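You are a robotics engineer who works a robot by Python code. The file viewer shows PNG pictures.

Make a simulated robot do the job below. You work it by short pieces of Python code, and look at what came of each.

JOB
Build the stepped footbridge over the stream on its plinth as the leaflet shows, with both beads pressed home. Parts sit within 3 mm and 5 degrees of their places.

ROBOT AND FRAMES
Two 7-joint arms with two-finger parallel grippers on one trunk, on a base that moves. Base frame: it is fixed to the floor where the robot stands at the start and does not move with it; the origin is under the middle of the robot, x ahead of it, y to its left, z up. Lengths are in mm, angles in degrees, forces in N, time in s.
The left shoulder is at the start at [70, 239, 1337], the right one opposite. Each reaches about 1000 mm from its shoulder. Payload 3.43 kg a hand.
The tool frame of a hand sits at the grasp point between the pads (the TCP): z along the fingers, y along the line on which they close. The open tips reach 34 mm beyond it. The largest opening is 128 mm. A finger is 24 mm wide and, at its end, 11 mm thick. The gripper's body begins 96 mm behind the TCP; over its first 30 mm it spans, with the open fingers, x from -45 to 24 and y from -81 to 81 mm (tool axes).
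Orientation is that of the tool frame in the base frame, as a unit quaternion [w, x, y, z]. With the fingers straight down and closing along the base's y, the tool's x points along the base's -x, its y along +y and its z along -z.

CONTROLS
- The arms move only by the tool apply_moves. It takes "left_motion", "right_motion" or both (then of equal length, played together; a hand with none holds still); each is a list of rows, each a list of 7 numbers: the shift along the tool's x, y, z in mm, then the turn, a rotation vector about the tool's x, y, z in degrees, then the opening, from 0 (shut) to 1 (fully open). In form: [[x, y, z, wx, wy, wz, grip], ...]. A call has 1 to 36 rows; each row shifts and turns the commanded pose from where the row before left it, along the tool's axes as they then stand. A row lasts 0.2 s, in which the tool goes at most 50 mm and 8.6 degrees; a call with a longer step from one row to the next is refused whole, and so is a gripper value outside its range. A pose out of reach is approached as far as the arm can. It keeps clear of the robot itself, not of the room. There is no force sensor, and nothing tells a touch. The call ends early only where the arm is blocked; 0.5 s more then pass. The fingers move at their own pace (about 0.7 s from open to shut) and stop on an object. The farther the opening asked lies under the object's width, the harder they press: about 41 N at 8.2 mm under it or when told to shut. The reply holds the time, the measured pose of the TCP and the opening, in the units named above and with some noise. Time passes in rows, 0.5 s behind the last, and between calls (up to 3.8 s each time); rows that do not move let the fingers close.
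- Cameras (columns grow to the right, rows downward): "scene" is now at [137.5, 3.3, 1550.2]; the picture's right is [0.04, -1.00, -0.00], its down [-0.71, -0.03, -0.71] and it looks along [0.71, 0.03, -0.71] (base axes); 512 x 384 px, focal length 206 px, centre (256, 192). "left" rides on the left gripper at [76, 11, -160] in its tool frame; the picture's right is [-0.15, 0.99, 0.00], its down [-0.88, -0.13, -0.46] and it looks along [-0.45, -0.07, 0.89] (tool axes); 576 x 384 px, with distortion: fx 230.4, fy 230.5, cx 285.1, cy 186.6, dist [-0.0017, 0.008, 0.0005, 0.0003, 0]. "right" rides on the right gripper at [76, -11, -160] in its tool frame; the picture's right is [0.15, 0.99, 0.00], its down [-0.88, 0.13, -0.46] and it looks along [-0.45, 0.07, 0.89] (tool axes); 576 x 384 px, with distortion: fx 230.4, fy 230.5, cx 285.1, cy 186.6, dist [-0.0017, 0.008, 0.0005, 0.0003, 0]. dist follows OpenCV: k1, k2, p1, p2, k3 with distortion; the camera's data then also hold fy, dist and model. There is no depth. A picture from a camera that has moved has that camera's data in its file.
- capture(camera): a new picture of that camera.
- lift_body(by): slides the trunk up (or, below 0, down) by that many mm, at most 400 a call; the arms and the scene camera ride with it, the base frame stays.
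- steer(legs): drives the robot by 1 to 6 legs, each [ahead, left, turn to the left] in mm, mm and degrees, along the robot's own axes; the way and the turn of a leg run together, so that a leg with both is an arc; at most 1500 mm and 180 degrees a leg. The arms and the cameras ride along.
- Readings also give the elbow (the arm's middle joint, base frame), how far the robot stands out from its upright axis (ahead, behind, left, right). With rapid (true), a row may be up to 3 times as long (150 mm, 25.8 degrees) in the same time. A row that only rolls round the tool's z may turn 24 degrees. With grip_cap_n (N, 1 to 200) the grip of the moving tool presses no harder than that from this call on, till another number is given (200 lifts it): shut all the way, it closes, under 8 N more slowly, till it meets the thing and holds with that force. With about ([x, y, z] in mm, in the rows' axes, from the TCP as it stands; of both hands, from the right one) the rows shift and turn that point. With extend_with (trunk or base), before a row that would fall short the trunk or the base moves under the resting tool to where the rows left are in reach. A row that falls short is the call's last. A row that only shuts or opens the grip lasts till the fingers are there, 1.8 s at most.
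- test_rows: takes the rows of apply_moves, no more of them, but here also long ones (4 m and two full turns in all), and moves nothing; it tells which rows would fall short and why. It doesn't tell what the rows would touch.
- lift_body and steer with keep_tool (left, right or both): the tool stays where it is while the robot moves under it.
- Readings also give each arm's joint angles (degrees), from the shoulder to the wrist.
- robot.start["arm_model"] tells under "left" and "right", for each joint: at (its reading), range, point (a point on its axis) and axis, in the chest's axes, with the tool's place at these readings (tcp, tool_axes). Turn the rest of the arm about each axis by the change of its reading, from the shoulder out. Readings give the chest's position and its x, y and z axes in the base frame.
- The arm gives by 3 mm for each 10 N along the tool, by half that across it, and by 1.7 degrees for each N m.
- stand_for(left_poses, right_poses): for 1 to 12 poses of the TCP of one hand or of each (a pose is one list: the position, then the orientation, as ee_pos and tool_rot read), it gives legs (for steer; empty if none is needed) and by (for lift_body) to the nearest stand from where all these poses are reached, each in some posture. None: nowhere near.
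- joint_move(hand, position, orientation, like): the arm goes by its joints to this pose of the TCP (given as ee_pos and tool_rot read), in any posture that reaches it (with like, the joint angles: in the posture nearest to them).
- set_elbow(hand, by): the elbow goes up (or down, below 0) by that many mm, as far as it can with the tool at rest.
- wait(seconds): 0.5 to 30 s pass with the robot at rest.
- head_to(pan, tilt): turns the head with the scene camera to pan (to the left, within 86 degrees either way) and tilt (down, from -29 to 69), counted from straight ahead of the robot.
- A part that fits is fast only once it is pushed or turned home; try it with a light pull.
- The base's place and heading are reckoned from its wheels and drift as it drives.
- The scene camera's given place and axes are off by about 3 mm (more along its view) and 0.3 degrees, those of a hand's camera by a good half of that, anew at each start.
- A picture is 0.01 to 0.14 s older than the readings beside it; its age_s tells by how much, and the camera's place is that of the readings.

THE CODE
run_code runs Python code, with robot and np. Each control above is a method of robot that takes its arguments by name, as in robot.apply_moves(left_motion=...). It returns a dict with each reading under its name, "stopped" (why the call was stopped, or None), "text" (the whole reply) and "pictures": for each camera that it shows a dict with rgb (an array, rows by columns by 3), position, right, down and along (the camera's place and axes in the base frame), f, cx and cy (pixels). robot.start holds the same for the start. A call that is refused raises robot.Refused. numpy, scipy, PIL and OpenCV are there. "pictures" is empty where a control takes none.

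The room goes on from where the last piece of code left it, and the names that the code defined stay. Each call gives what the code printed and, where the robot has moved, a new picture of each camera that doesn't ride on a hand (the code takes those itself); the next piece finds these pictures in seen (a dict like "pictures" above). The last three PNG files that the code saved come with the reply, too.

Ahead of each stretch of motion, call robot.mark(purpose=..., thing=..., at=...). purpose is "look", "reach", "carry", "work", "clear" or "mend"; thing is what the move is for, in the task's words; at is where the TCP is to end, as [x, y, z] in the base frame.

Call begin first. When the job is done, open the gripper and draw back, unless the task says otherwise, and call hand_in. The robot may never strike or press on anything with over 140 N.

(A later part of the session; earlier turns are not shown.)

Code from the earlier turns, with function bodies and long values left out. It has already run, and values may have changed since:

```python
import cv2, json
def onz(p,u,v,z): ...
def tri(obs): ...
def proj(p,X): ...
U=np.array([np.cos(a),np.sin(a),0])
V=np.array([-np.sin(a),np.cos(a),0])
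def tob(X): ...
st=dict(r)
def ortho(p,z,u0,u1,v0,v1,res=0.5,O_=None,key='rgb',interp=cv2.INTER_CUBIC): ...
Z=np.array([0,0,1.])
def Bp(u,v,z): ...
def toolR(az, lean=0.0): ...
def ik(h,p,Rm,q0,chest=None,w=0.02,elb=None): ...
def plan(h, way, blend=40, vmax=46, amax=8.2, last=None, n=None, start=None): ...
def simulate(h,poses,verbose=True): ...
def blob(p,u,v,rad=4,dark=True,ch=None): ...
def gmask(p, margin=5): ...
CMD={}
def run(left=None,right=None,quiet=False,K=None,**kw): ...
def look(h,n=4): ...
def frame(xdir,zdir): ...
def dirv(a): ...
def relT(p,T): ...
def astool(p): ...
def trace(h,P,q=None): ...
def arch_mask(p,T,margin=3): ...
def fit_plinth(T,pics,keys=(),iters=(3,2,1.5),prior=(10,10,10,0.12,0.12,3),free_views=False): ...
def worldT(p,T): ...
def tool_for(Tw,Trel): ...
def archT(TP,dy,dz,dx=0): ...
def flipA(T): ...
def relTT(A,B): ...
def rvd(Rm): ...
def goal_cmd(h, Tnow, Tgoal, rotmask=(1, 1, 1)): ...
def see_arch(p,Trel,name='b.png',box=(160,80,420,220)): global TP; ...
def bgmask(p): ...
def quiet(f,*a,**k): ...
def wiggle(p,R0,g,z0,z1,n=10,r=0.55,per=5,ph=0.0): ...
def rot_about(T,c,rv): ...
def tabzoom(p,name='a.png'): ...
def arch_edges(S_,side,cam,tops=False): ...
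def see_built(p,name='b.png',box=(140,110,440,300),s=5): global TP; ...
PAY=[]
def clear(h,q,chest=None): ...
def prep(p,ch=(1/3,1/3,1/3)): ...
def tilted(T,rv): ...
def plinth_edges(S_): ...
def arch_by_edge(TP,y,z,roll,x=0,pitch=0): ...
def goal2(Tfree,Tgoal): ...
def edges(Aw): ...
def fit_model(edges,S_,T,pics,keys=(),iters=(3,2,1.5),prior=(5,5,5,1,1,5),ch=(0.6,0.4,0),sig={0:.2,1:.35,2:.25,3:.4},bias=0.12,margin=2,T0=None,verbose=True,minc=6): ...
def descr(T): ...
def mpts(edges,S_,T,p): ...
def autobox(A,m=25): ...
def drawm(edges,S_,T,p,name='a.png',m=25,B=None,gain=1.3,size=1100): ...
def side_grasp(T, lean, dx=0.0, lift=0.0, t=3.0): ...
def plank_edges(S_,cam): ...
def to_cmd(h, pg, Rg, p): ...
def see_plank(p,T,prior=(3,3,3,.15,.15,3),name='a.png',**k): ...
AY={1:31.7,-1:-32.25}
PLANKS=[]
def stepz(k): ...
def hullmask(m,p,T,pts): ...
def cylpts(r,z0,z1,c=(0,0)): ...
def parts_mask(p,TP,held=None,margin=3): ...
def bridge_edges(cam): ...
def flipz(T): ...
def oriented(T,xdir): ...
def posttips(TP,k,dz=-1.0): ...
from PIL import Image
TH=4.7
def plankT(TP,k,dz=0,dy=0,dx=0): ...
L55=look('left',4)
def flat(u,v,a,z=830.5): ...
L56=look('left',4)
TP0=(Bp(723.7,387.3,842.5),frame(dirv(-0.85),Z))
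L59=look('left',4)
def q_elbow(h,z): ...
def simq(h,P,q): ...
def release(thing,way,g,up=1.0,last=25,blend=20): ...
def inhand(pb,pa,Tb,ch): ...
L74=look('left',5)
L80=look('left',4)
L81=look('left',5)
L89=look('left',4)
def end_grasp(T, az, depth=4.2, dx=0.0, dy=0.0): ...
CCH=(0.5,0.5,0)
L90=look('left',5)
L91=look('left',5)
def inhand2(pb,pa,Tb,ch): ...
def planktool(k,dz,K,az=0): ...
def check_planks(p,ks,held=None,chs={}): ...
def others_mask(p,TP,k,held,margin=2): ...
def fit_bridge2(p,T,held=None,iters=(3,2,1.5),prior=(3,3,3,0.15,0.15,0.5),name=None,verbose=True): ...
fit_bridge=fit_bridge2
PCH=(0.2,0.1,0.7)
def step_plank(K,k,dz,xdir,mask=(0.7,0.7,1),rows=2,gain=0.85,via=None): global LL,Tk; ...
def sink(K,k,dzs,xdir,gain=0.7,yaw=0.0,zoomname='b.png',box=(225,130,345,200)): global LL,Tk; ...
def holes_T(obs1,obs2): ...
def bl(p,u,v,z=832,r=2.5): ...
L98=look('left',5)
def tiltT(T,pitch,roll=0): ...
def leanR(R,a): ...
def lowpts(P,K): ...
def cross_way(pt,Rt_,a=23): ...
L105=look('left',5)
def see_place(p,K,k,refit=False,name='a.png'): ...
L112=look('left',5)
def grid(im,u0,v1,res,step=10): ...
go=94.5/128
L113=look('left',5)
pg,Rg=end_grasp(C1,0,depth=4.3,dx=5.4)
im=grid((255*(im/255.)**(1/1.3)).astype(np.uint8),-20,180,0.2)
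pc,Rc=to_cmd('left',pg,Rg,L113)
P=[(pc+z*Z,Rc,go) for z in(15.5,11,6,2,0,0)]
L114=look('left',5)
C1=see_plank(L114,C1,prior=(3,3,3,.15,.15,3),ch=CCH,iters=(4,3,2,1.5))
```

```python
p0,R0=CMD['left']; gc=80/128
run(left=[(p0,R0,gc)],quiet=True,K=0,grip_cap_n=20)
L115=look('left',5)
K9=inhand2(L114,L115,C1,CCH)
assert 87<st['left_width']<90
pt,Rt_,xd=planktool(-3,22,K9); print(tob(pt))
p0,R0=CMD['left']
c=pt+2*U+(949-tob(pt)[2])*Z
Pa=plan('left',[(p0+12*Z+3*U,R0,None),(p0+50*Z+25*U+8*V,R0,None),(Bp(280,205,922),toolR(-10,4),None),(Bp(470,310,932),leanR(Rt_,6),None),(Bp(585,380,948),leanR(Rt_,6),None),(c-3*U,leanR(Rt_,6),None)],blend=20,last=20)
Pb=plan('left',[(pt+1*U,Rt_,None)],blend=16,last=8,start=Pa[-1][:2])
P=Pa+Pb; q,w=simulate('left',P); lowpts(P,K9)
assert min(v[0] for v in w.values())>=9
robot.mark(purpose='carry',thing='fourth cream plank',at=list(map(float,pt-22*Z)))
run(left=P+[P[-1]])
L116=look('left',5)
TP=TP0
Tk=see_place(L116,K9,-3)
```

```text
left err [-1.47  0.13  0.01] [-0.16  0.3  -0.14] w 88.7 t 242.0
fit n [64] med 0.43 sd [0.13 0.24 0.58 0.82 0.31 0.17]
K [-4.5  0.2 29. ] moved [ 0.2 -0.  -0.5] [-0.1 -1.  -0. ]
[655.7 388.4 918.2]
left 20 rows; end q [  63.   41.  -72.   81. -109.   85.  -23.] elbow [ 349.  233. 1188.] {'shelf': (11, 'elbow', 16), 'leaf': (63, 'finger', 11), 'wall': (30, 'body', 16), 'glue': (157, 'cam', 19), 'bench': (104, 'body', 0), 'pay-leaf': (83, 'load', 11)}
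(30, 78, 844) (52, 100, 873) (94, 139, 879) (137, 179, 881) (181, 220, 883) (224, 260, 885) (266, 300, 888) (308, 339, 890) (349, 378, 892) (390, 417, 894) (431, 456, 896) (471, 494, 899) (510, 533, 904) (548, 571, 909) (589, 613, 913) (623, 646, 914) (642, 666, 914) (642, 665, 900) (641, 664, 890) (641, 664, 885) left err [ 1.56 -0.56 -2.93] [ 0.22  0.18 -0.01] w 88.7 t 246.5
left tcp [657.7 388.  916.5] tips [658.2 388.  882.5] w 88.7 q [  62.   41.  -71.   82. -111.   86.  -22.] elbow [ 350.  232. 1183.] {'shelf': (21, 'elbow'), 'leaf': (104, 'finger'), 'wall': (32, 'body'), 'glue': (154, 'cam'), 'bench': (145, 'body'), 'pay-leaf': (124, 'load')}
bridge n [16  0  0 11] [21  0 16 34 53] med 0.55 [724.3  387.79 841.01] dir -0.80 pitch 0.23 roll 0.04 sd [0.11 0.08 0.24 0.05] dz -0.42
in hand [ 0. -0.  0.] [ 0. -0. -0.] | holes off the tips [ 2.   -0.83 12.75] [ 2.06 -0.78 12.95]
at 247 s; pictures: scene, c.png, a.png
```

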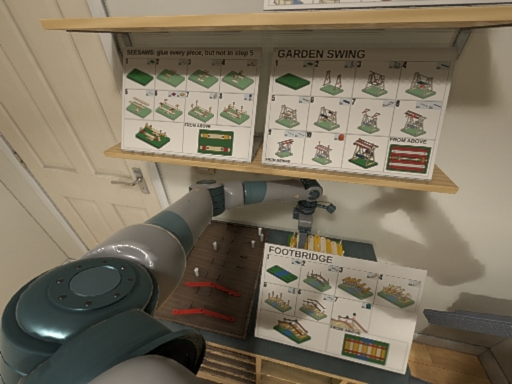

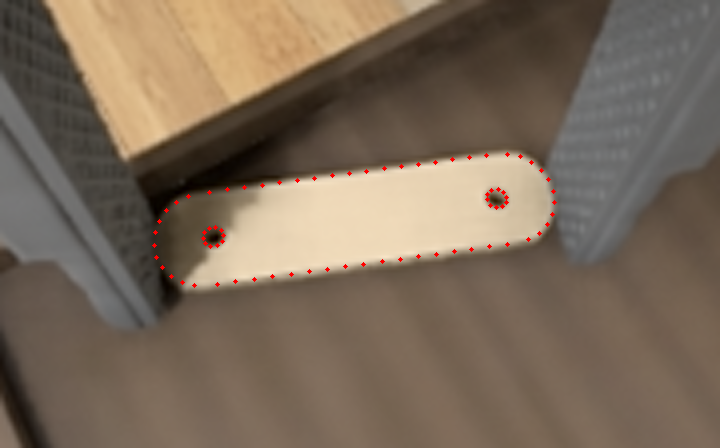

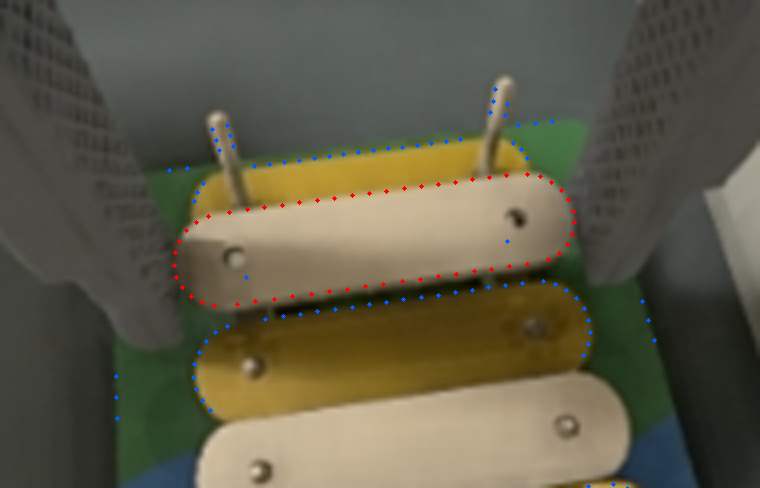

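```python
K9=(np.array([-4.6,0.2,29.25]),relT(L114,tiltT(C1,0))[1])
Tk=see_place(L116,K9,-3)
L117=step_plank(K9,-3,9.3,xd,via=7,gain=0.95)
```

```text
bridge n [16  0  0 11] [21  0 16 34 53] med 0.55 [724.3  387.79 841.  ] dir -0.80 pitch 0.23 roll 0.04 sd [0.11 0.08 0.24 0.05] dz -0.42
in hand [ 0. -0.  0.] [0. 0. 0.] | holes off the tips [ 2.01 -0.78 12.42] [ 2.11 -0.73 12.72]
left err [-1.21 -0.24 -0.56] [ 0.13  0.19 -0.11] w 88.7 t 247.5
bridge n [15  0  0 14] [24  0 10 14 52] med 0.52 [722.96 387.83 841.49] dir -0.85 pitch 0.36 roll 0.04 sd [0.11 0.09 0.28 0.06] dz -0.49
in hand [ 0. -0.  0.] [-0.  0. -0.] | holes off the tips [-0.43 -0.15  1.53] [-0.36 -0.1   1.67]
at 248 s; pictures: scene, a.png
```

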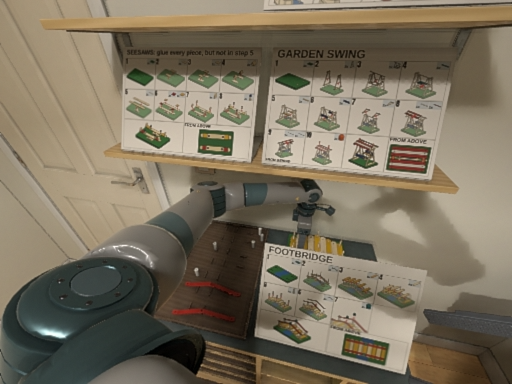

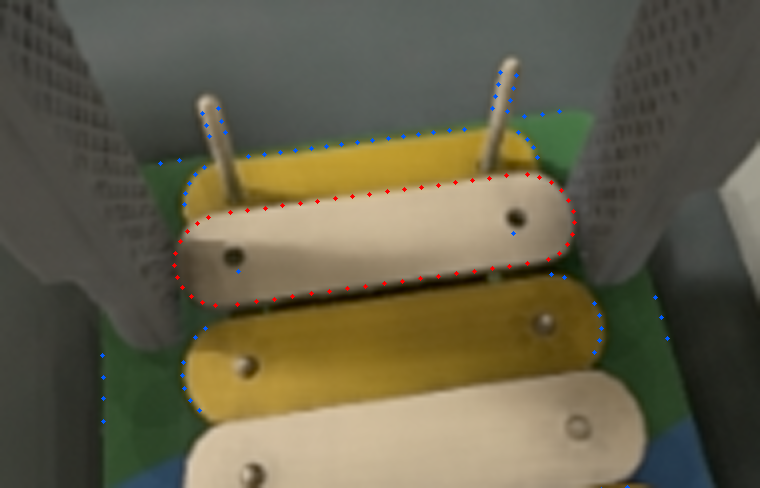

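```python
L118=sink(K9,-3,[8.7,7.3,5.8,4,2.2],xd,gain=0.6)
```

```text
left err [-0.38 -0.8  -0.03] [ 0.1   0.07 -0.11] w 88.7 t 248.9
bridge n [14  0  0 12] [27  0 11  9 52] med 0.51 [723.64 387.2  841.01] dir -0.74 pitch 0.32 roll -0.02 sd [0.11 0.08 0.25 0.05] dz -0.17
in hand [-0.  0.  0.] [0. 0. 0.] | holes off the tips [-0.07  0.09 -4.93] [ 0.11  0.14 -4.76]
at 249 s; pictures: scene, a.png, b.png
```

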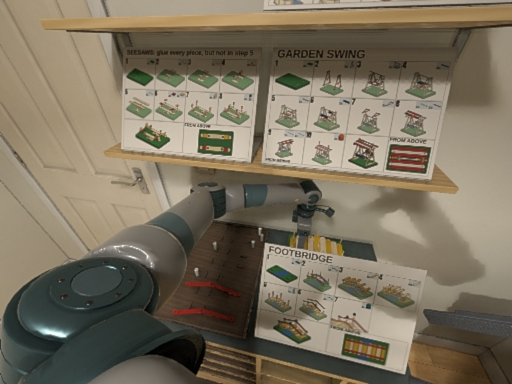

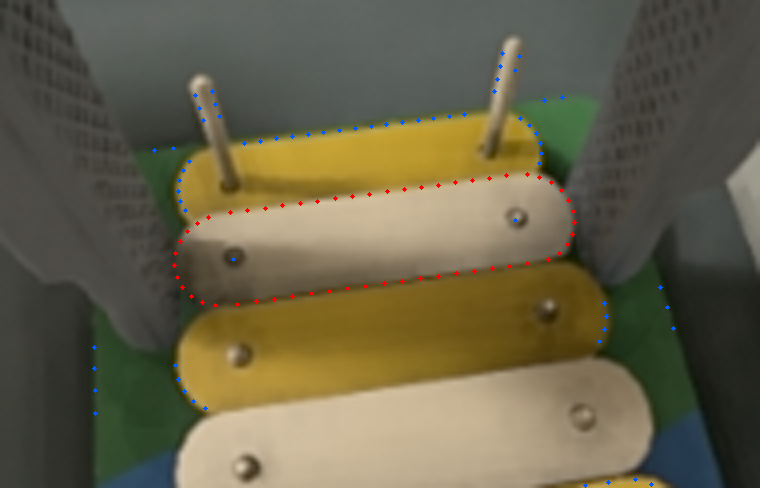

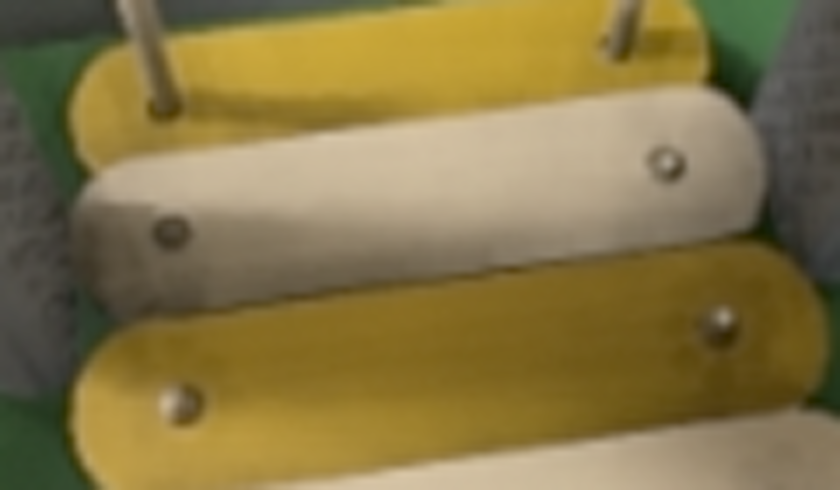

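```python
p0,R0=CMD['left']
run(left=[(p0-2.6*Z,R0,gc)],quiet=True,K=0)
p0,R0=CMD['left']; go=99/128
P=release('fourth cream plank',[(p0+34*Z,R0,go),(Bp(625,385,944),leanR(R0,6),go)],go,up=0,blend=8)
run(left=P,quiet=True)
PLANKS.append(-3); PAY[:]=[]
L119=look('left',4)
TP=fit_bridge(L119,TP)
Tq=see_plank(L119,plankT(TP,-3),ch=PCH,prior=(1,1,3,1,1,2))
print(relTT(plankT(TP,-3),Tq)[0])
def crop(p,X,r=22,s=7,gain=1.3):
    a=proj(p,X[None])[0]; x0,y0=int(a[0])-r,int(a[1])-r
    im=np.zeros((2*r,2*r,3),np.float32); xs=slice(max(x0,0),min(x0+2*r,576)); ys=slice(max(y0,0),min(y0+2*r,384))
    im[ys.start-y0:ys.stop-y0,xs.start-x0:xs.stop-x0]=p['rgbf'][ys,xs]
    im=cv2.resize(im,None,fx=s,fy=s,interpolation=cv2.INTER_CUBIC)
    return np.ascontiguousarray((255*(np.clip(im,0,255)/255)**(1/gain)).astype(np.uint8)),(x0,y0)
ims=[crop(p,Bp(u,v,848))[0] for p,u,v in((L91,298,316),(L91,276,191),(L105,276,191),(L81,298,316),(L81,217,459),(L56,217,459),(L80,476,439),(L55,460,359))]
Image.fromarray(np.vstack([np.hstack(ims[:4]),np.hstack(ims[4:])])).save('b.png')
```

```text
left err [ 0.27 -0.37  0.95] [ 0.22  0.09 -0.1 ] w 88.7 t 249.4
left 4 rows; end q [  61.   48.  -67.   89. -107.   84.  -24.] elbow [ 299.  224. 1197.] {'shelf': (15, 'elbow', 2), 'leaf': (102, 'finger', 0), 'wall': (30, 'body', 0), 'glue': (142, 'cam', 0), 'bench': (126, 'body', 0), 'pay-leaf': (122, 'load', 0)}
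left err [-1.65  1.74  0.38] [-0.19  0.31 -0.14] w 98.5 t 251.6
bridge n [40  0  0  0] [28  0  2 38 46] med 0.34 [723.76 388.06 843.34] dir -0.80 pitch 0.15 roll -0.24 sd [0.1  0.1  0.31 0.06] dz -0.23
fit n [76] med 0.76 sd [0.15 0.09 0.47 0.96 0.94 0.19]
[651.11 388.45 868.1 ] dir 89.30 pitch -0.28 roll -0.12 | in tool [19.55 -2.64 78.76] tip below top -41.27
[-0.5  0.6  0.2]
at 252 s; pictures: scene, a.png, b.png
```

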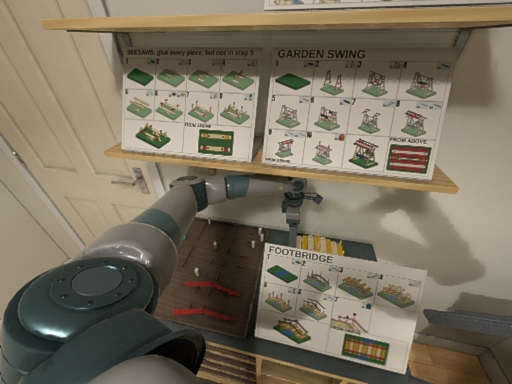

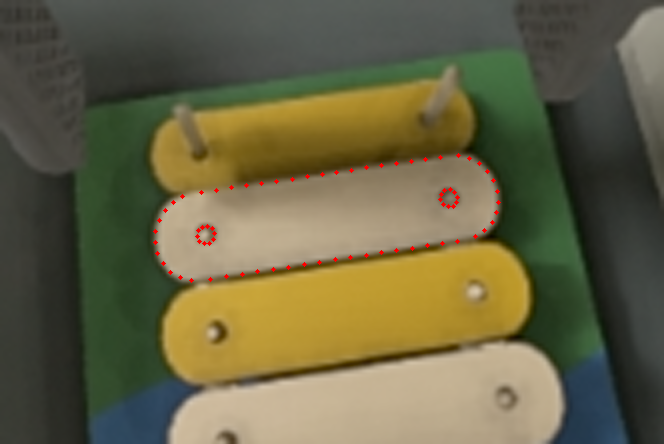

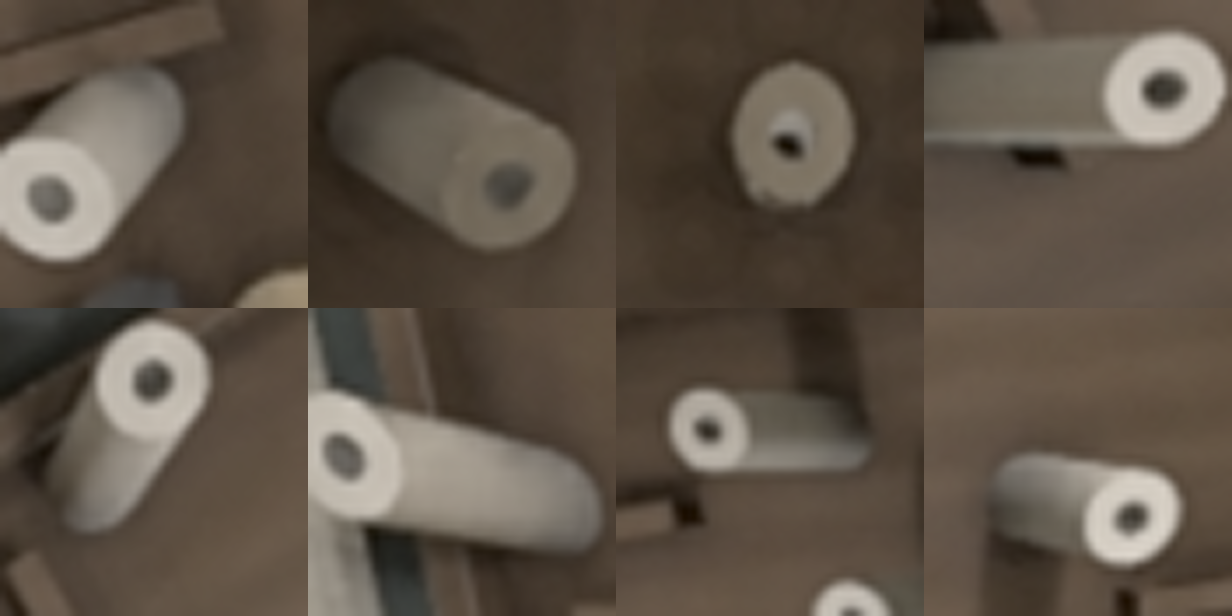

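```python
SS={'R':6.0,'rh':2.4,'L':38.0}
def sleeve_edges(S_,cam):
    R_,rh,L_=S_['R'],S_['rh'],S_['L']; E=[]
    dc=np.hypot(cam[0],cam[1]); a0=np.arctan2(cam[1],cam[0]); b=np.arccos(min(1,6/max(dc,1e-6))); side=dc>9
    for a in np.radians(np.arange(0,360,15)):
        N=np.array([np.cos(a),np.sin(a),0]); facing=N@(cam-6*N)>0
        E.append((R_*N,np.array([-N[1],N[0],0]),N,1 if facing else 0))
        E.append((R_*N-[0,0,L_],np.array([-N[1],N[0],0]),N,3 if (side and N@(cam-6*N)>0.25*dc) else -1))
    for a in np.radians(np.arange(0,360,30)):
        N=np.array([np.cos(a),np.sin(a),0]); E.append((rh*N,np.array([-N[1],N[0],0]),-N,2))
    for s in(-1,1):
        N=np.array([np.cos(a0+s*b),np.sin(a0+s*b),0])
        for z in np.linspace(0.12,0.88,7): E.append((R_*N-[0,0,z*L_],np.array([0,0,1.]),N,4 if dc>25 else -1))
    return [np.array([e[i] for e in E]) for i in range(4)]
SSG={0:0.2,1:0.6,2:0.3,3:0.35,4:0.3}; WCH=(0.2,0.4,0.4)
def sl_top(p,u,v,z=866):
    a=proj(p,Bp(u,v,z)[None])[0]; g=cv2.GaussianBlur(p['rgbf'].mean(2).astype(np.float32),(0,0),0.8); G=cv2.GaussianBlur(g,(0,0),2.5)-g
    r=7; x0,y0=int(a[0])-r,int(a[1])-r; sub=G[y0:y0+2*r+1,x0:x0+2*r+1]*(cv2.erode(cv2.GaussianBlur(g,(0,0),2.5),np.ones((3,3)))[y0:y0+2*r+1,x0:x0+2*r+1])
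    iy,ix=np.unravel_index(np.argmax(sub),sub.shape); return blob(p,x0+ix,y0+iy,3)
SL={}
for nm,(u,v),pics in(('S1',(217,459),(L56,L74,L81)),('S2',(298,316),(L74,L81,L90,L91)),('S3',(276,191),(L90,L91,L98,L105)),('S4',(476,439),(L55,L59,L80,L89)),('S5',(492,404),(L55,L59,L80,L89)),('S6',(460,359),(L55,L59,L80,L89))):
    X,e=tri([sl_top(p,u,v) for p in pics]); SL[nm]=X; print(nm,tob(X),e)
```

```text
S1 [216.4 466.1 859.1] [0.6, 0.5, 0.2]
S2 [299.6 320.2 864.7] [2.4, 2.8, 3.0, 2.0]
S3 [277.  191.4 861.6] [1.4, 0.9, 0.5, 0.4]
S4 [473.8 445.7 859.5] [0.8, 0.7, 0.3, 0.2]
S5 [489.4 410.2 859.5] [0.7, 0.7, 0.2, 0.1]
S6 [459.  366.  859.8] [0.6, 0.6, 0.3, 0.2]
at 252 s; pictures: none, as the robot has not moved
```

```python
def upT(X): return np.array(X,float),frame(U,Z)
def draw_model(edges,S_,T,p,r=30,s=6,gain=1.3,extra=None):
    im,(x0,y0)=crop(p,T[0]-0.4*S_.get('L',0)*T[1][:,2],r,s,gain)
    X,_,_,kd=edges(S_,T[1].T@(p['position']-T[0])); A=proj(p,X[kd>=0]@T[1].T+T[0])
    for u,v in A: cv2.circle(im,(int(round((u-x0+.5)*s-.5)),int(round((v-y0+.5)*s-.5))),1,(255,0,0),-1)
    if extra is not None:
        for u,v in proj(p,extra): cv2.circle(im,(int(round((u-x0+.5)*s-.5)),int(round((v-y0+.5)*s-.5))),2,(0,120,255),-1)
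    return im
ims=[]
for p,nm in((L56,'S1'),(L81,'S1'),(L81,'S2'),(L91,'S2'),(L80,'S4'),(L55,'S6')):
    X=SL[nm] if nm!='S2' else Bp(299,321,859.6)
    b=sl_top(p,*tob(X)[:2],859.6); X=onz(b[0],b[1],b[2],859.6)
    S_={'R':6.0,'rh':2.4,'L':34.0}
    T=fit_model(sleeve_edges,S_,upT(X),[p],('R','rh','L'),prior=(2,2,0.05,.05,.05,.01),sig=SSG,ch=WCH,iters=(3,2,1.5),margin=1,verbose=False)
    print(nm,tob(T[0]),{k:round(v,2) for k,v in S_.items()}); ims.append(draw_model(sleeve_edges,S_,T,p))
Image.fromarray(np.vstack([np.hstack(ims[:3]),np.hstack(ims[3:])])).save('b.png')
```

```text
S1 [216.3 464.9 859.6] {'R': np.float64(6.33), 'rh': np.float64(2.45), 'L': np.float64(33.32)}
S1 [216.3 466.3 859.6] {'R': np.float64(6.48), 'rh': np.float64(2.4), 'L': np.float64(32.83)}
S2 [300.  325.1 859.6] {'R': np.float64(6.44), 'rh': np.float64(2.38), 'L': np.float64(33.44)}
S2 [299.5 324.5 859.6] {'R': np.float64(6.45), 'rh': np.float64(2.53), 'L': np.float64(32.45)}
S4 [473.7 445.4 859.6] {'R': np.float64(6.43), 'rh': np.float64(2.17), 'L': np.float64(33.47)}
S6 [459.1 365.4 859.6] {'R': np.float64(6.41), 'rh': np.float64(2.35), 'L': np.float64(33.76)}
at 252 s; pictures: b.png
```

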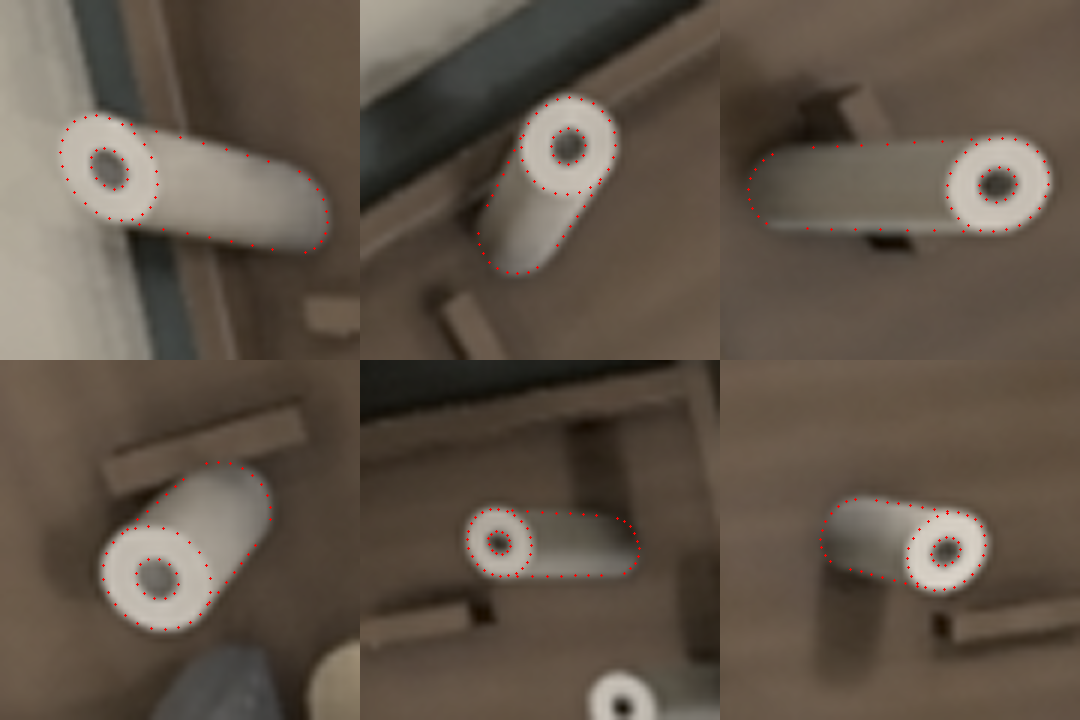

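```python
SS={'R':6.45,'rh':2.4,'L':33.8}
SL['S2']=Bp(299.7,324.8,859.6)
for k in SL: SL[k]=SL[k]+(859.6-tob(SL[k])[2])*Z
def sleeve_grasp(top,az,lean,low=15.5,xc=-3.0):
    Rt=toolR(az,lean); l=np.radians(lean); h=low+(12+xc)*np.sin(l)
    c=top-(SS['L']-h)*Z
    return c-xc*Rt[:,0]-34*Rt[:,2],Rt
def sleeve_top(TP,k,s,dz=0): return TP[0]+TP[1]@np.array([24*k,AY[s],stepz(k)+TH+SS['L']+dz])
def q_at(p,Rm,q0,elb):
    q=q0
    for i in range(2): q,e=ik('left',p,Rm,q,elb=elb,w=0.004)
    return q,e
q0=np.array(st['left_joint angles']); w0=st['left_width']; st['left_width']=20
for k,s in((4,1),(4,-1),(0,1),(0,-1),(-4,1),(-4,-1)):
    res=[]
    for az in(0,20,35,50,65,80):
        for lean in(15,22,30):
            W={}
            for dz,el in((0,1165),(50,1180)):
                p,Rm=sleeve_grasp(sleeve_top(TP0,k,s,dz),az,lean); q,e=q_at(p,Rm,q0,el)
                for kk,v in clear('left',q).items():
                    if kk not in W or v[0]<W[kk][0]: W[kk]=v
            res.append((min(v[0] for v in W.values()),az,lean,{kk:v for kk,v in W.items() if v[0]<45}))
    res.sort(key=lambda r:-r[0]); print(k,s)
    for r in res[:6]: print('  ',r)
st['left_width']=w0
```

```text
4 1
   (24, 35, 15, {'shelf': (24, 'elbow'), 'wall': (24, 'body'), 'glue': (41, 'body')})
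   (24, 50, 15, {'shelf': (24, 'wrist'), 'wall': (33, 'cam'), 'glue': (36, 'body')})
   (23, 20, 30, {'shelf': (23, 'elbow'), 'wall': (23, 'body')})
   (23, 35, 22, {'shelf': (23, 'elbow'), 'wall': (33, 'body')})
   (23, 35, 30, {'shelf': (23, 'elbow'), 'wall': (44, 'body')})
   (23, 50, 22, {'shelf': (23, 'elbow'), 'glue': (35, 'body')})
4 -1
   (24, 0, 30, {'shelf': (24, 'elbow')})
   (24, 20, 30, {'shelf': (24, 'elbow'), 'leaf': (43, 'body'), 'glue': (42, 'finger')})
   (24, 35, 30, {'shelf': (24, 'elbow'), 'leaf': (25, 'body'), 'glue': (37, 'finger')})
   (23, 0, 15, {'shelf': (23, 'elbow')})
   (23, 0, 22, {'shelf': (23, 'elbow')})
   (23, 20, 15, {'shelf': (23, 'elbow'), 'glue': (39, 'finger')})
0 1
   (17, 20, 30, {'shelf': (17, 'wrist'), 'wall': (21, 'body')})
   (15, 35, 30, {'shelf': (15, 'wrist'), 'wall': (43, 'body')})
   (14, 50, 30, {'shelf': (14, 'wrist')})
   (12, 65, 30, {'shelf': (12, 'wrist')})
   (12, 80, 30, {'shelf': (12, 'wrist')})
   (2, 20, 22, {'shelf': (2, 'wrist'), 'wall': (15, 'body')})
0 -1
   (21, 65, 30, {'shelf': (23, 'wrist'), 'leaf': (21, 'body')})
   (20, 80, 30, {'shelf': (24, 'elbow'), 'leaf': (20, 'wrist')})
   (17, 20, 30, {'shelf': (17, 'wrist')})
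   (15, 0, 30, {'shelf': (15, 'wrist')})
   (15, 50, 30, {'shelf': (15, 'wrist'), 'leaf': (22, 'body')})
   (14, 35, 30, {'shelf': (14, 'wrist'), 'leaf': (31, 'body')})
-4 1
   (43, 50, 30, {'shelf': (43, 'fore')})
   (43, 65, 30, {'shelf': (43, 'fore')})
   (41, 35, 30, {'shelf': (41, 'fore'), 'wall': (41, 'body')})
   (38, 80, 30, {'shelf': (38, 'elbow')})
   (32, 50, 22, {'shelf': (32, 'wrist')})
   (31, 65, 22, {'shelf': (31, 'wrist')})
-4 -1
   (45, 20, 30, {})
   (41, 0, 30, {'shelf': (41, 'fore')})
   (34, 20, 22, {'shelf': (34, 'fore')})
   (33, 0, 22, {'shelf': (33, 'wrist')})
   (33, 35, 22, {'shelf': (33, 'wrist'), 'leaf': (41, 'body')})
   (31, 50, 22, {'shelf': (31, 'wrist'), 'leaf': (35, 'body')})
at 252 s; pictures: none, as the robot has not moved
```

```python
gs=25/128; AZ={1:38,-1:15}; LEAN=30
pg,Rg=sleeve_grasp(SL['S6'],38,LEAN); print(tob(pg))
ph=pg+34*Z; R0=CMD['left'][1]
P=plan('left',[(Bp(570,378,944),toolR(10,12),go),(ph+14*Z+25*U,Rg,gs),(ph,Rg,gs)],blend=20,last=8)
q=trace('left',P); simq('left',[(pg,Rg,gs)],q)
robot.mark(purpose='reach',thing='first white sleeve',at=list(map(float,pg)))
run(left=P+[P[-1]])
L120=look('left',5)
Image.fromarray(L120['rgb']).resize((1152,768),Image.LANCZOS).save('b.png')
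def see_sleeve(p,X,z=859.6,name='a.png'):
    b=sl_top(p,*tob(X)[:2],z); X=onz(b[0],b[1],b[2],z)
    T=fit_model(sleeve_edges,SS,upT(X),[p],(),prior=(2,2,1.0,.1,.1,.01),sig=SSG,ch=WCH,iters=(3,2,1.5),margin=1,verbose=True)
    with np.printoptions(precision=2): print(tob(T[0]),'in tool',relT(p,T)[0])
    if name: Image.fromarray(draw_model(sleeve_edges,SS,T,p,r=40,s=8)).save(name)
    return T
Ts=see_sleeve(L120,SL['S6'])
```

```text
[447.6 357.1 876.7]
0 [609. 383. 944.] [  59.   50.  -66.   91. -106.   82.  -21.]  [ 278.  218. 1196.] {'shelf': (21, 'fore'), 'wall': (37, 'body')}
1 [579. 379. 944.] [  56.   56.  -64.   95. -106.   77.  -16.]  [ 239.  203. 1200.] {'shelf': (20, 'fore'), 'wall': (43, 'body')}
2 [552. 374. 940.] [  52.   61.  -63.  100. -106.   71.  -10.]  [ 200.  183. 1205.] {'shelf': (23, 'fore'), 'wall': (54, 'body')}
3 [528. 369. 936.] [  47.   66.  -62.  104. -109.   63.   -3.]  [ 167.  163. 1213.] {'shelf': (29, 'fore')}
4 [504. 364. 931.] [  42.   71.  -61.  107. -112.   55.    5.]  [ 137.  143. 1225.] {'shelf': (37, 'fore')}
5 [484. 360. 927.] [  38.   75.  -61.  110. -116.   47.   12.]  [ 116.  126. 1237.] {'shelf': (46, 'fore')}
6 [466. 357. 921.] [  35.   77.  -61.  111. -118.   42.   16.]  [ 103.  116. 1246.] {'shelf': (53, 'fore')}
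7 [455. 357. 915.] [  34.   78.  -61.  110. -118.   40.   16.]  [  98.  112. 1251.] {'shelf': (56, 'fore')}
8 [448. 357. 911.] [  34.   79.  -61.  109. -117.   39.   15.]  [  96.  110. 1253.] {'shelf': (58, 'fore')}
[  32.   76.  -63.  106. -120.   36.   15.] [ 103.  112. 1235.] {'shelf': (75, 'fore', 0), 'leaf': (92, 'finger', 0), 'wall': (78, 'finger', 0), 'glue': (373, 'finger', 0), 'bench': (73, 'body', 0)}
left err [-1.32  1.52  0.38] [-0.33 -0.05 -0.19] w 43.2 t 254.3
left tcp [446.8 358.1 911. ] tips [460.3 368.4 881.5] w 43.2 q [  32.   79.  -59.  109. -116.   39.   14.] elbow [  96.  110. 1250.] {'shelf': (59, 'fore'), 'leaf': (104, 'body'), 'wall': (100, 'finger'), 'glue': (394, 'finger'), 'bench': (108, 'body')}
fit n [48] med 0.34 sd [0.1  0.14 0.97 0.1  0.13 0.01]
[459.5  366.59 859.12] in tool [-12.63   1.56  52.72]
at 255 s; pictures: scene, b.png, a.png
```

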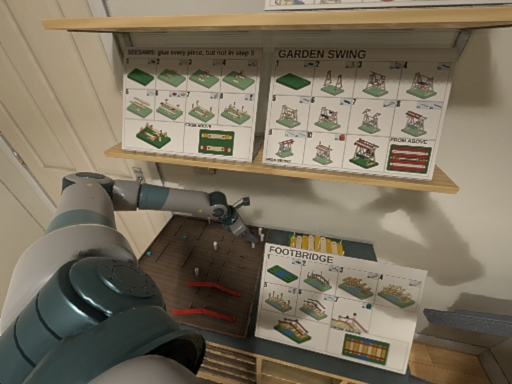

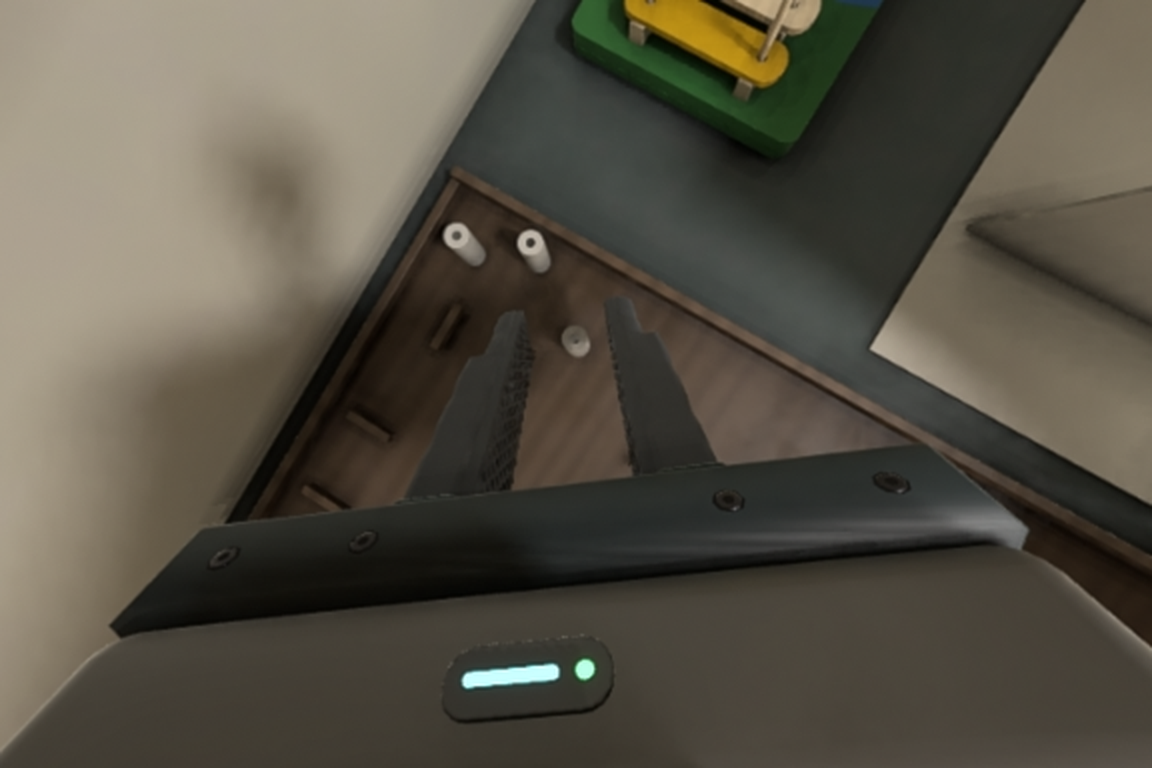

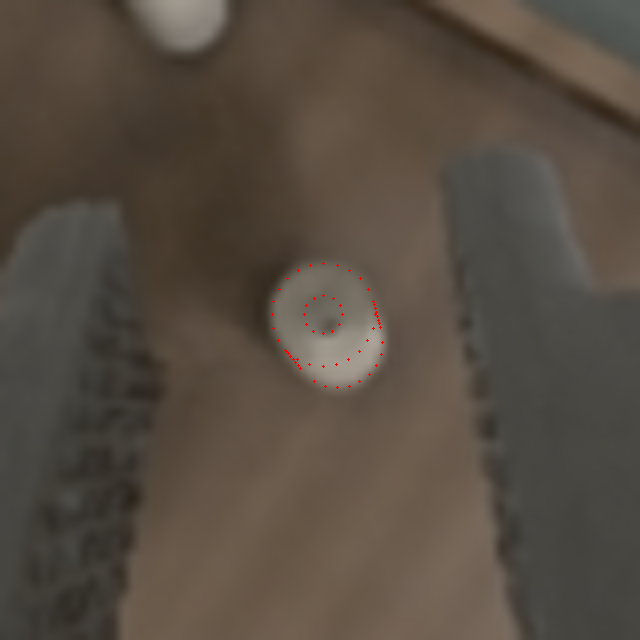

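```python
def go_grasp_sleeve(Ts,p,az,lean=30,low=15.5,z=859.6):
    top=onz(p,*proj(p,Ts[0][None])[0],z)
    pg,Rg=sleeve_grasp(top,az,lean,low)
    pc,Rc=to_cmd('left',pg,Rg,p)
    P=plan('left',[(pc+22*Z,Rc,gs),(pc,Rc,gs)],last=5,blend=5)
    run(left=P+[P[-1]],quiet=True,K=0)
    return look('left',5)
L121=go_grasp_sleeve(Ts,L120,38)
Ts=see_sleeve(L121,Ts[0])
```

```text
left err [-0.48 -1.34  0.93] [-0.27  0.07 -0.22] w 24.6 t 257.0
fit n [19] med 0.77 sd [0.27 0.29 1.29 0.13 0.1  0.01]
[464.77 373.36 858.93] in tool [11.51 -3.76 28.04]
at 257 s; pictures: scene, a.png
```

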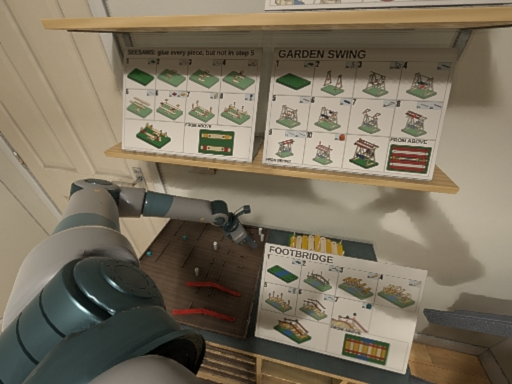

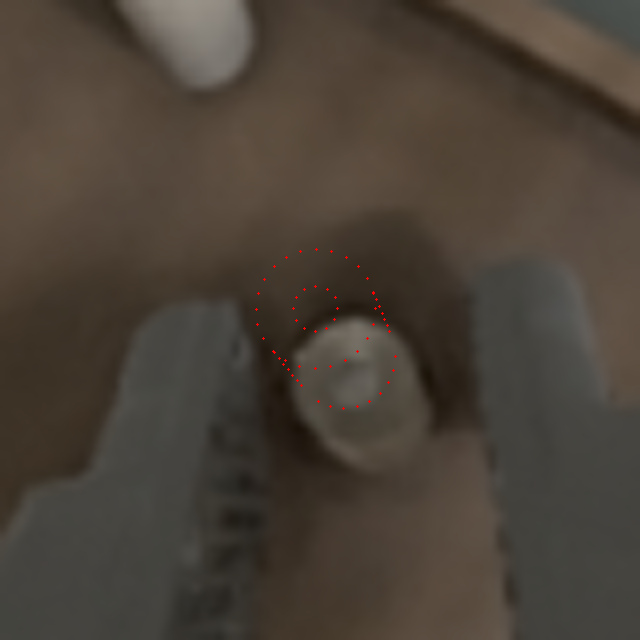

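```python
SSG2={0:0.2,1:3,2:1.0,3:0.3,4:0.3}
def see_sleeve(p,X,z=859.6,name='a.png',prior=(2,2,0.8,.1,.1,.01),iters=(5,3,2,1.5)):
    X=X+(z-tob(X)[2])*Z
    T=fit_model(sleeve_edges,SS,upT(X),[p],(),prior=prior,sig=SSG2,ch=WCH,iters=iters,margin=1,verbose=True,minc=4)
    with np.printoptions(precision=2): print(tob(T[0]),'in tool',relT(p,T)[0])
    if name: Image.fromarray(draw_model(sleeve_edges,SS,T,p,r=40,s=8)).save(name)
    return T
Ts=see_sleeve(L121,Bp(459.5,366,859.6))
pg,Rg=sleeve_grasp(Ts[0],38,30); print(tob(pg)-tob(L121['tcp']))
```

```text
fit n [40] med 0.24 sd [0.09 0.14 0.71 0.11 0.1  0.01]
[459.98 365.7  859.73] in tool [ 4.55 -0.65 23.12]
[ 0.5  1.1 -0.6]
at 257 s; pictures: a.png
```

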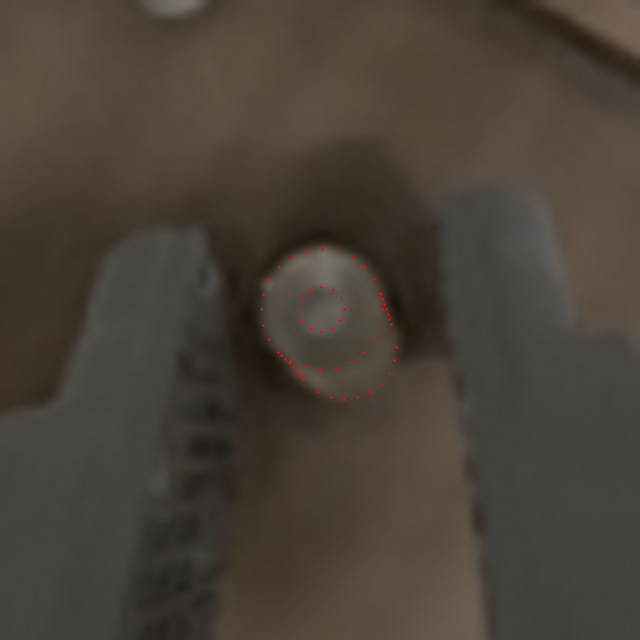

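```python
def close_sleeve(Ts,pb,dy=None):
    Kb=relT(pb,Ts); p0,R0=CMD['left']; dy=Kb[0][1]-0.15
    pc=p0+0.8*dy*R0[:,1]
    run(left=[(pc,R0,gs),(pc,R0,0.0)] if abs(dy)>0.8 else [(p0,R0,0.0)],quiet=True,K=0,grip_cap_n=16)
    pa=look('left',5)
    K=(np.array([Kb[0][0],0.15,Kb[0][2]]),Kb[1]); T=worldT(pa,K)
    T=fit_model(sleeve_edges,SS,T,[pa],(),prior=(1,1,0.1,.1,.1,.01),sig=SSG2,ch=WCH,iters=(3,2,1.5),margin=0,minc=4)
    K2=relT(pa,T); print('K',K2[0].round(2),'before',Kb[0].round(2),'w',st['left_width'])
    Image.fromarray(draw_model(sleeve_edges,SS,T,pa,r=30,s=9)).save('c.png')
    PAY[:]=[K2[0]-SS['L']*K2[1][:,2]]
    return K2,pa
Ks,L122=close_sleeve(Ts,L121)
def sleeve_tool(top,az,K):
    up=K[1][:,2]; x=np.array([1.,0,0]); x=x-up*(x@up); x/=np.linalg.norm(x)
    A=np.stack([x,np.cross(up,x),up],1); B=frame(dirv(az),Z); Rt=B@A.T
    return top-Rt@K[0],Rt
def sl_at(u,v,zb,az,K): 
    p,Rm=sleeve_tool(Bp(u,v,zb+SS['L']),az,K); return (p,Rm,None)
def botpts(P,K):
    for p,R,_ in P: print(tuple(tob(p+R@(K[0]-SS['L']*K[1][:,2])).round().astype(int).tolist()),end=' ')
DZT=50-TH
pt,Rt_=sleeve_tool(sleeve_top(TP0,4,1,DZT+6),38,Ks); p0,R0=CMD['left']
way=[(p0+45*Z,R0,None),sl_at(560,385,915,38,Ks),sl_at(660,388,926,38,Ks),sl_at(770,388,926,38,Ks),(pt+6*Z-6*U-6*V,Rt_,None),(pt,Rt_,None)]
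P=plan('left',way,blend=24,last=6); q=trace('left',P); simq('left',[(pt-(DZT+6)*Z,Rt_,0)],q); botpts(P,Ks)
```

```text
left err [0.   0.05 0.25] [-0.14 -0.03  0.27] w 11.9 t 258.4
fit n [15] med 0.47 sd [0.1  0.14 0.1  0.1  0.1  0.01]
K [ 3.9 -0.2 22.8] before [ 4.5 -0.7 23.1] w 11.9
0 [448. 358. 896.] [  31.   77.  -59.  108. -119.   38.   15.]  [  96.  108. 1240.] {}
1 [462. 360. 927.] [  34.   78.  -58.  111. -117.   43.   16.]  [  98.  112. 1246.] {'shelf': (52, 'fore')}
2 [501. 367. 945.] [  38.   73.  -57.  111. -118.   50.   18.]  [ 119.  129. 1229.] {'shelf': (42, 'fore')}
3 [541. 374. 962.] [  42.   68.  -56.  111. -119.   56.   20.]  [ 146.  147. 1213.] {'shelf': (33, 'fore')}
4 [584. 377. 970.] [  45.   63.  -57.  110. -121.   61.   22.]  [ 179.  166. 1195.] {'shelf': (32, 'fore')}
5 [627. 378. 975.] [  48.   57.  -57.  108. -123.   65.   25.]  [ 215.  182. 1180.] {'shelf': (29, 'wrist')}
6 [671. 379. 978.] [  51.   52.  -58.  106. -126.   68.   27.]  [ 255.  196. 1167.] {'shelf': (27, 'wrist')}
7 [715. 379. 978.] [  53.   46.  -59.  103. -128.   70.   28.]  [ 296.  207. 1158.] {'shelf': (27, 'wrist')}
8 [758. 382. 976.] [  55.   40.  -61.   98. -129.   71.   29.]  [ 338.  215. 1151.] {'shelf': (28, 'wrist')}
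9 [784. 392. 972.] [  56.   37.  -61.   93. -130.   71.   27.]  [ 366.  218. 1149.] {'shelf': (32, 'wrist')}
10 [798. 400. 968.] [  57.   35.  -61.   90. -130.   70.   26.]  [ 382.  219. 1148.] {'shelf': (36, 'wrist')}
11 [805. 405. 965.] [  57.   34.  -62.   88. -130.   70.   25.]  [ 391.  220. 1148.] {'shelf': (39, 'wrist'), 'wall': (56, 'body')}
12 [809. 408. 962.] [  57.   33.  -62.   86. -130.   69.   25.]  [ 395.  219. 1147.] {'shelf': (42, 'wrist'), 'wall': (52, 'body')}
[  54.   32.  -63.   82. -132.   64.   24.] [ 399.  208. 1125.] {'shelf': (84, 'elbow', 0), 'leaf': (51, 'fore', 0), 'wall': (52, 'body', 0), 'glue': (59, 'body', 0), 'bench': (108, 'body', 0), 'pay-leaf': (192, 'load', 0)}
(460, 367, 844) (474, 370, 875) (513, 377, 894) (553, 383, 911) (595, 386, 919) (639, 387, 924) (682, 388, 926) (726, 388, 926) (770, 391, 925) (795, 401, 921) (809, 409, 917) (817, 414, 914) (820, 418, 910)
at 258 s; pictures: scene, c.png
```

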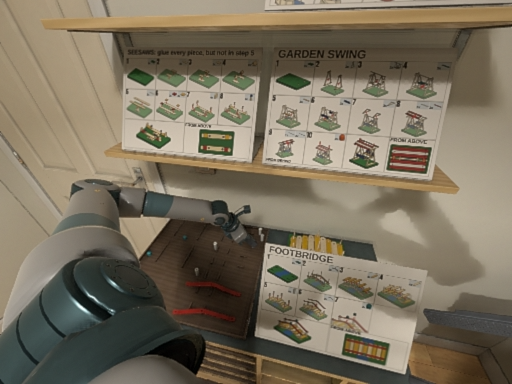

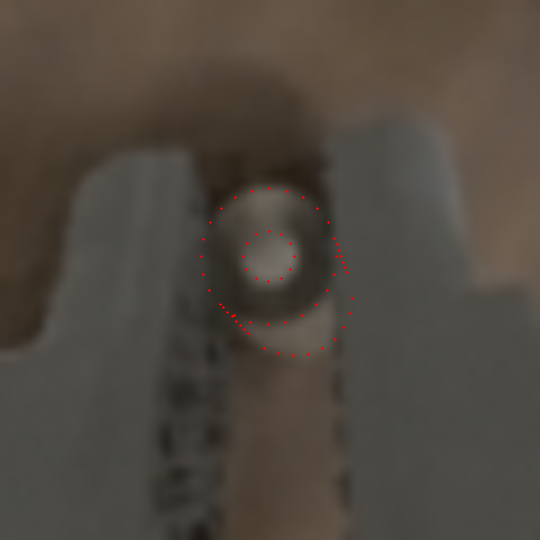

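```python
def fixK(K):
    up=K[1][:,2].copy(); up[1]=0; return np.array([K[0][0],0.0,K[0][2]]),frame(K[1][:,0],up)
Ks=fixK(Ks)
pt,Rt_=sleeve_tool(sleeve_top(TP0,4,1,DZT+7),38,Ks)
way=[(p0+45*Z,R0,None),sl_at(560,385,915,38,Ks),sl_at(660,388,926,38,Ks),sl_at(770,388,926,38,Ks),(pt+6*Z-6*U-6*V,Rt_,None),(pt,Rt_,None)]
P=plan('left',way,blend=24,last=6)
robot.mark(purpose='carry',thing='first white sleeve',at=list(map(float,pt-(DZT+7)*Z)))
run(left=P+[P[-1]])
SLP=cylpts(6.5,-SS['L'],0)
def see_sl(p,K,k,s,name='a.png',prior=(3,3,3,0.15,0.15,0.5)):
    global TP
    Tk=worldT(p,K); TP=fit_bridge(p,TP,held=(Tk,[SLP]),prior=prior)
    rel=relTT(TP,Tk); bot=rel[0]-SS['L']*rel[1][:,2]; tip=np.array([24*k,AY[s],stepz(k)+50])
    with np.printoptions(precision=2): print('bottom off the tip',bot-tip,'tilt',np.degrees(rel[1][:2,2]))
    im=draw_model(sleeve_edges,SS,Tk,p,r=85,s=6,extra=np.array([TP[0]+TP[1]@tip]))
    a=proj(p,(Tk[0]-0.4*SS['L']*Tk[1][:,2])[None])[0]; x0,y0=int(a[0])-85,int(a[1])-85
    for u,v in p['bpts']: cv2.circle(im,(int(round((u-x0+.5)*6-.5)),int(round((v-y0+.5)*6-.5))),1,(0,0,255),-1)
    Image.fromarray(im).save(name)
    return Tk,bot-tip
L123=look('left',6); TP=TP0
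Tk,d=see_sl(L123,Ks,4,1)
Image.fromarray(L123['rgb']).resize((1152,768),Image.LANCZOS).save('b.png')
```

```text
left err [ 0.16  1.47 -0.29] [ 0.15 -0.09  0.1 ] w 11.9 t 262.2
left tcp [808.7 409.4 962.9] tips [822.  419.9 933.5] w 11.9 q [  57.   34.  -62.   87. -130.   69.   25.] elbow [ 395.  221. 1146.] {'shelf': (41, 'wrist'), 'leaf': (72, 'fore'), 'wall': (52, 'body'), 'glue': (72, 'finger'), 'bench': (160, 'body'), 'pay-leaf': (203, 'load')}
bridge n [17  0  0  0] [ 0 13  2] med 0.22 [723.94 389.34 847.16] dir -0.66 pitch 0.05 roll -0.04 sd [0.36 0.71 2.89 0.14] dz -0.26
bottom off the tip [ 0.15 -0.77  2.02] tilt [-0.03 -0.2 ]
at 262 s; pictures: scene, a.png, b.png
```

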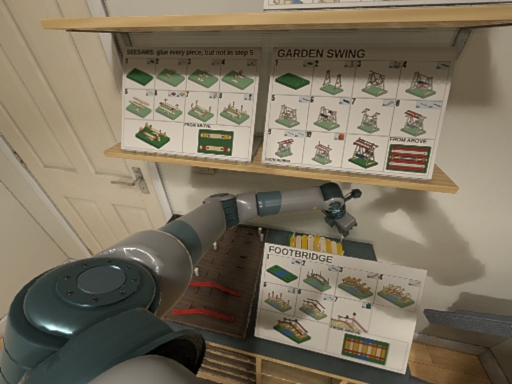

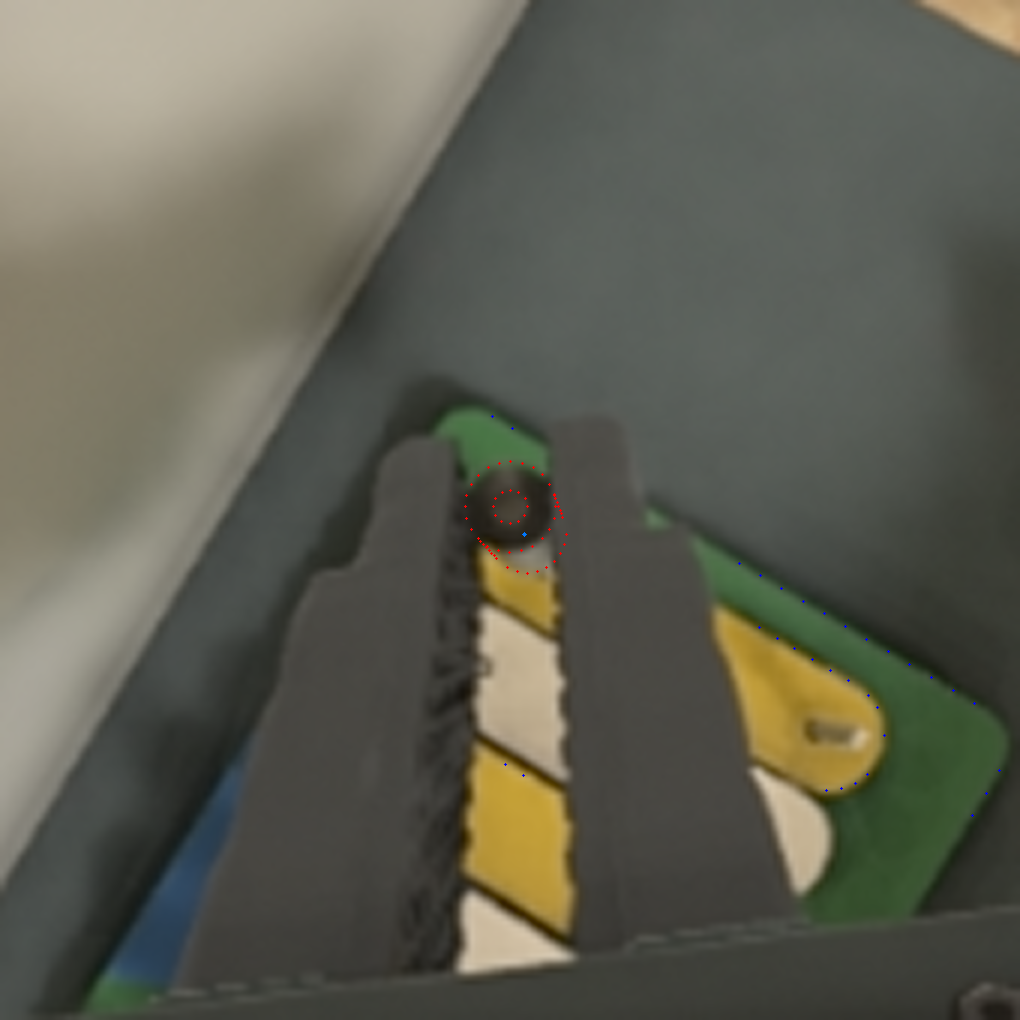

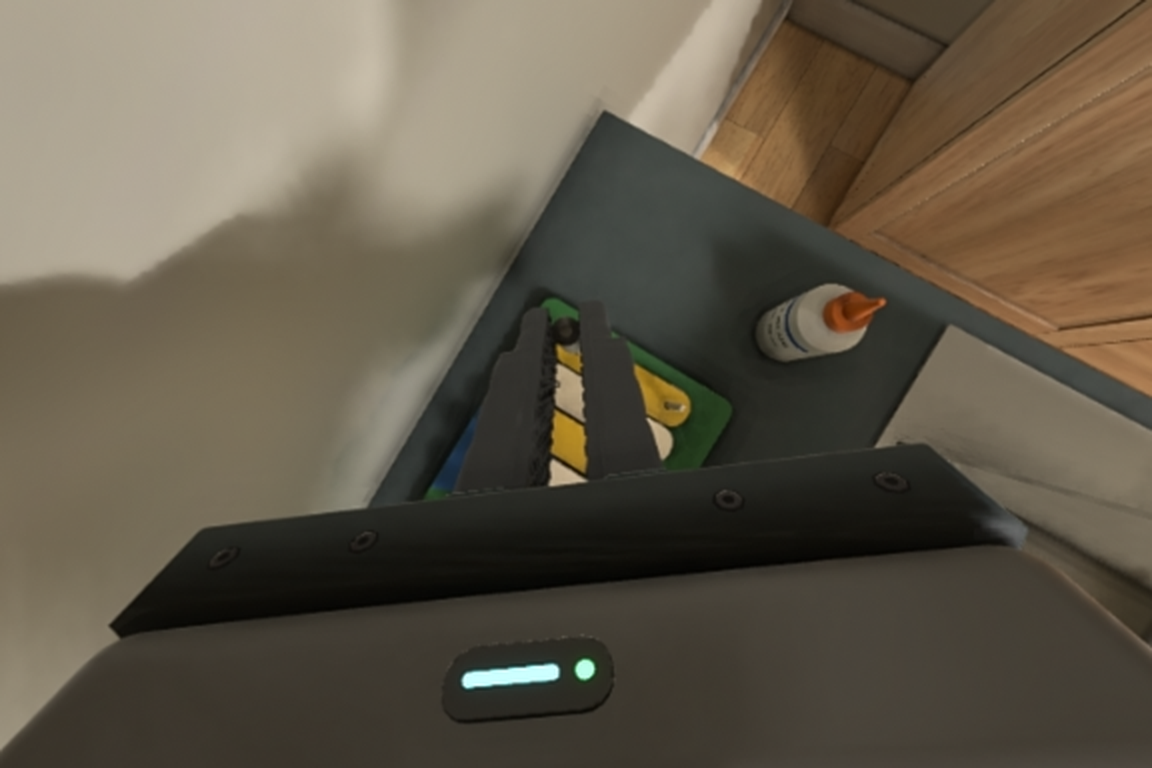

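```python
m=gmask(L123,0); im=L123['rgb'].copy(); im[m==0]=(im[m==0]*0.6+np.array([90,0,0])).astype(np.uint8)
Image.fromarray(im[120:270,190:390]).resize((1200,900),Image.NEAREST).save('a.png')
```

```text
at 262 s; pictures: a.png
```

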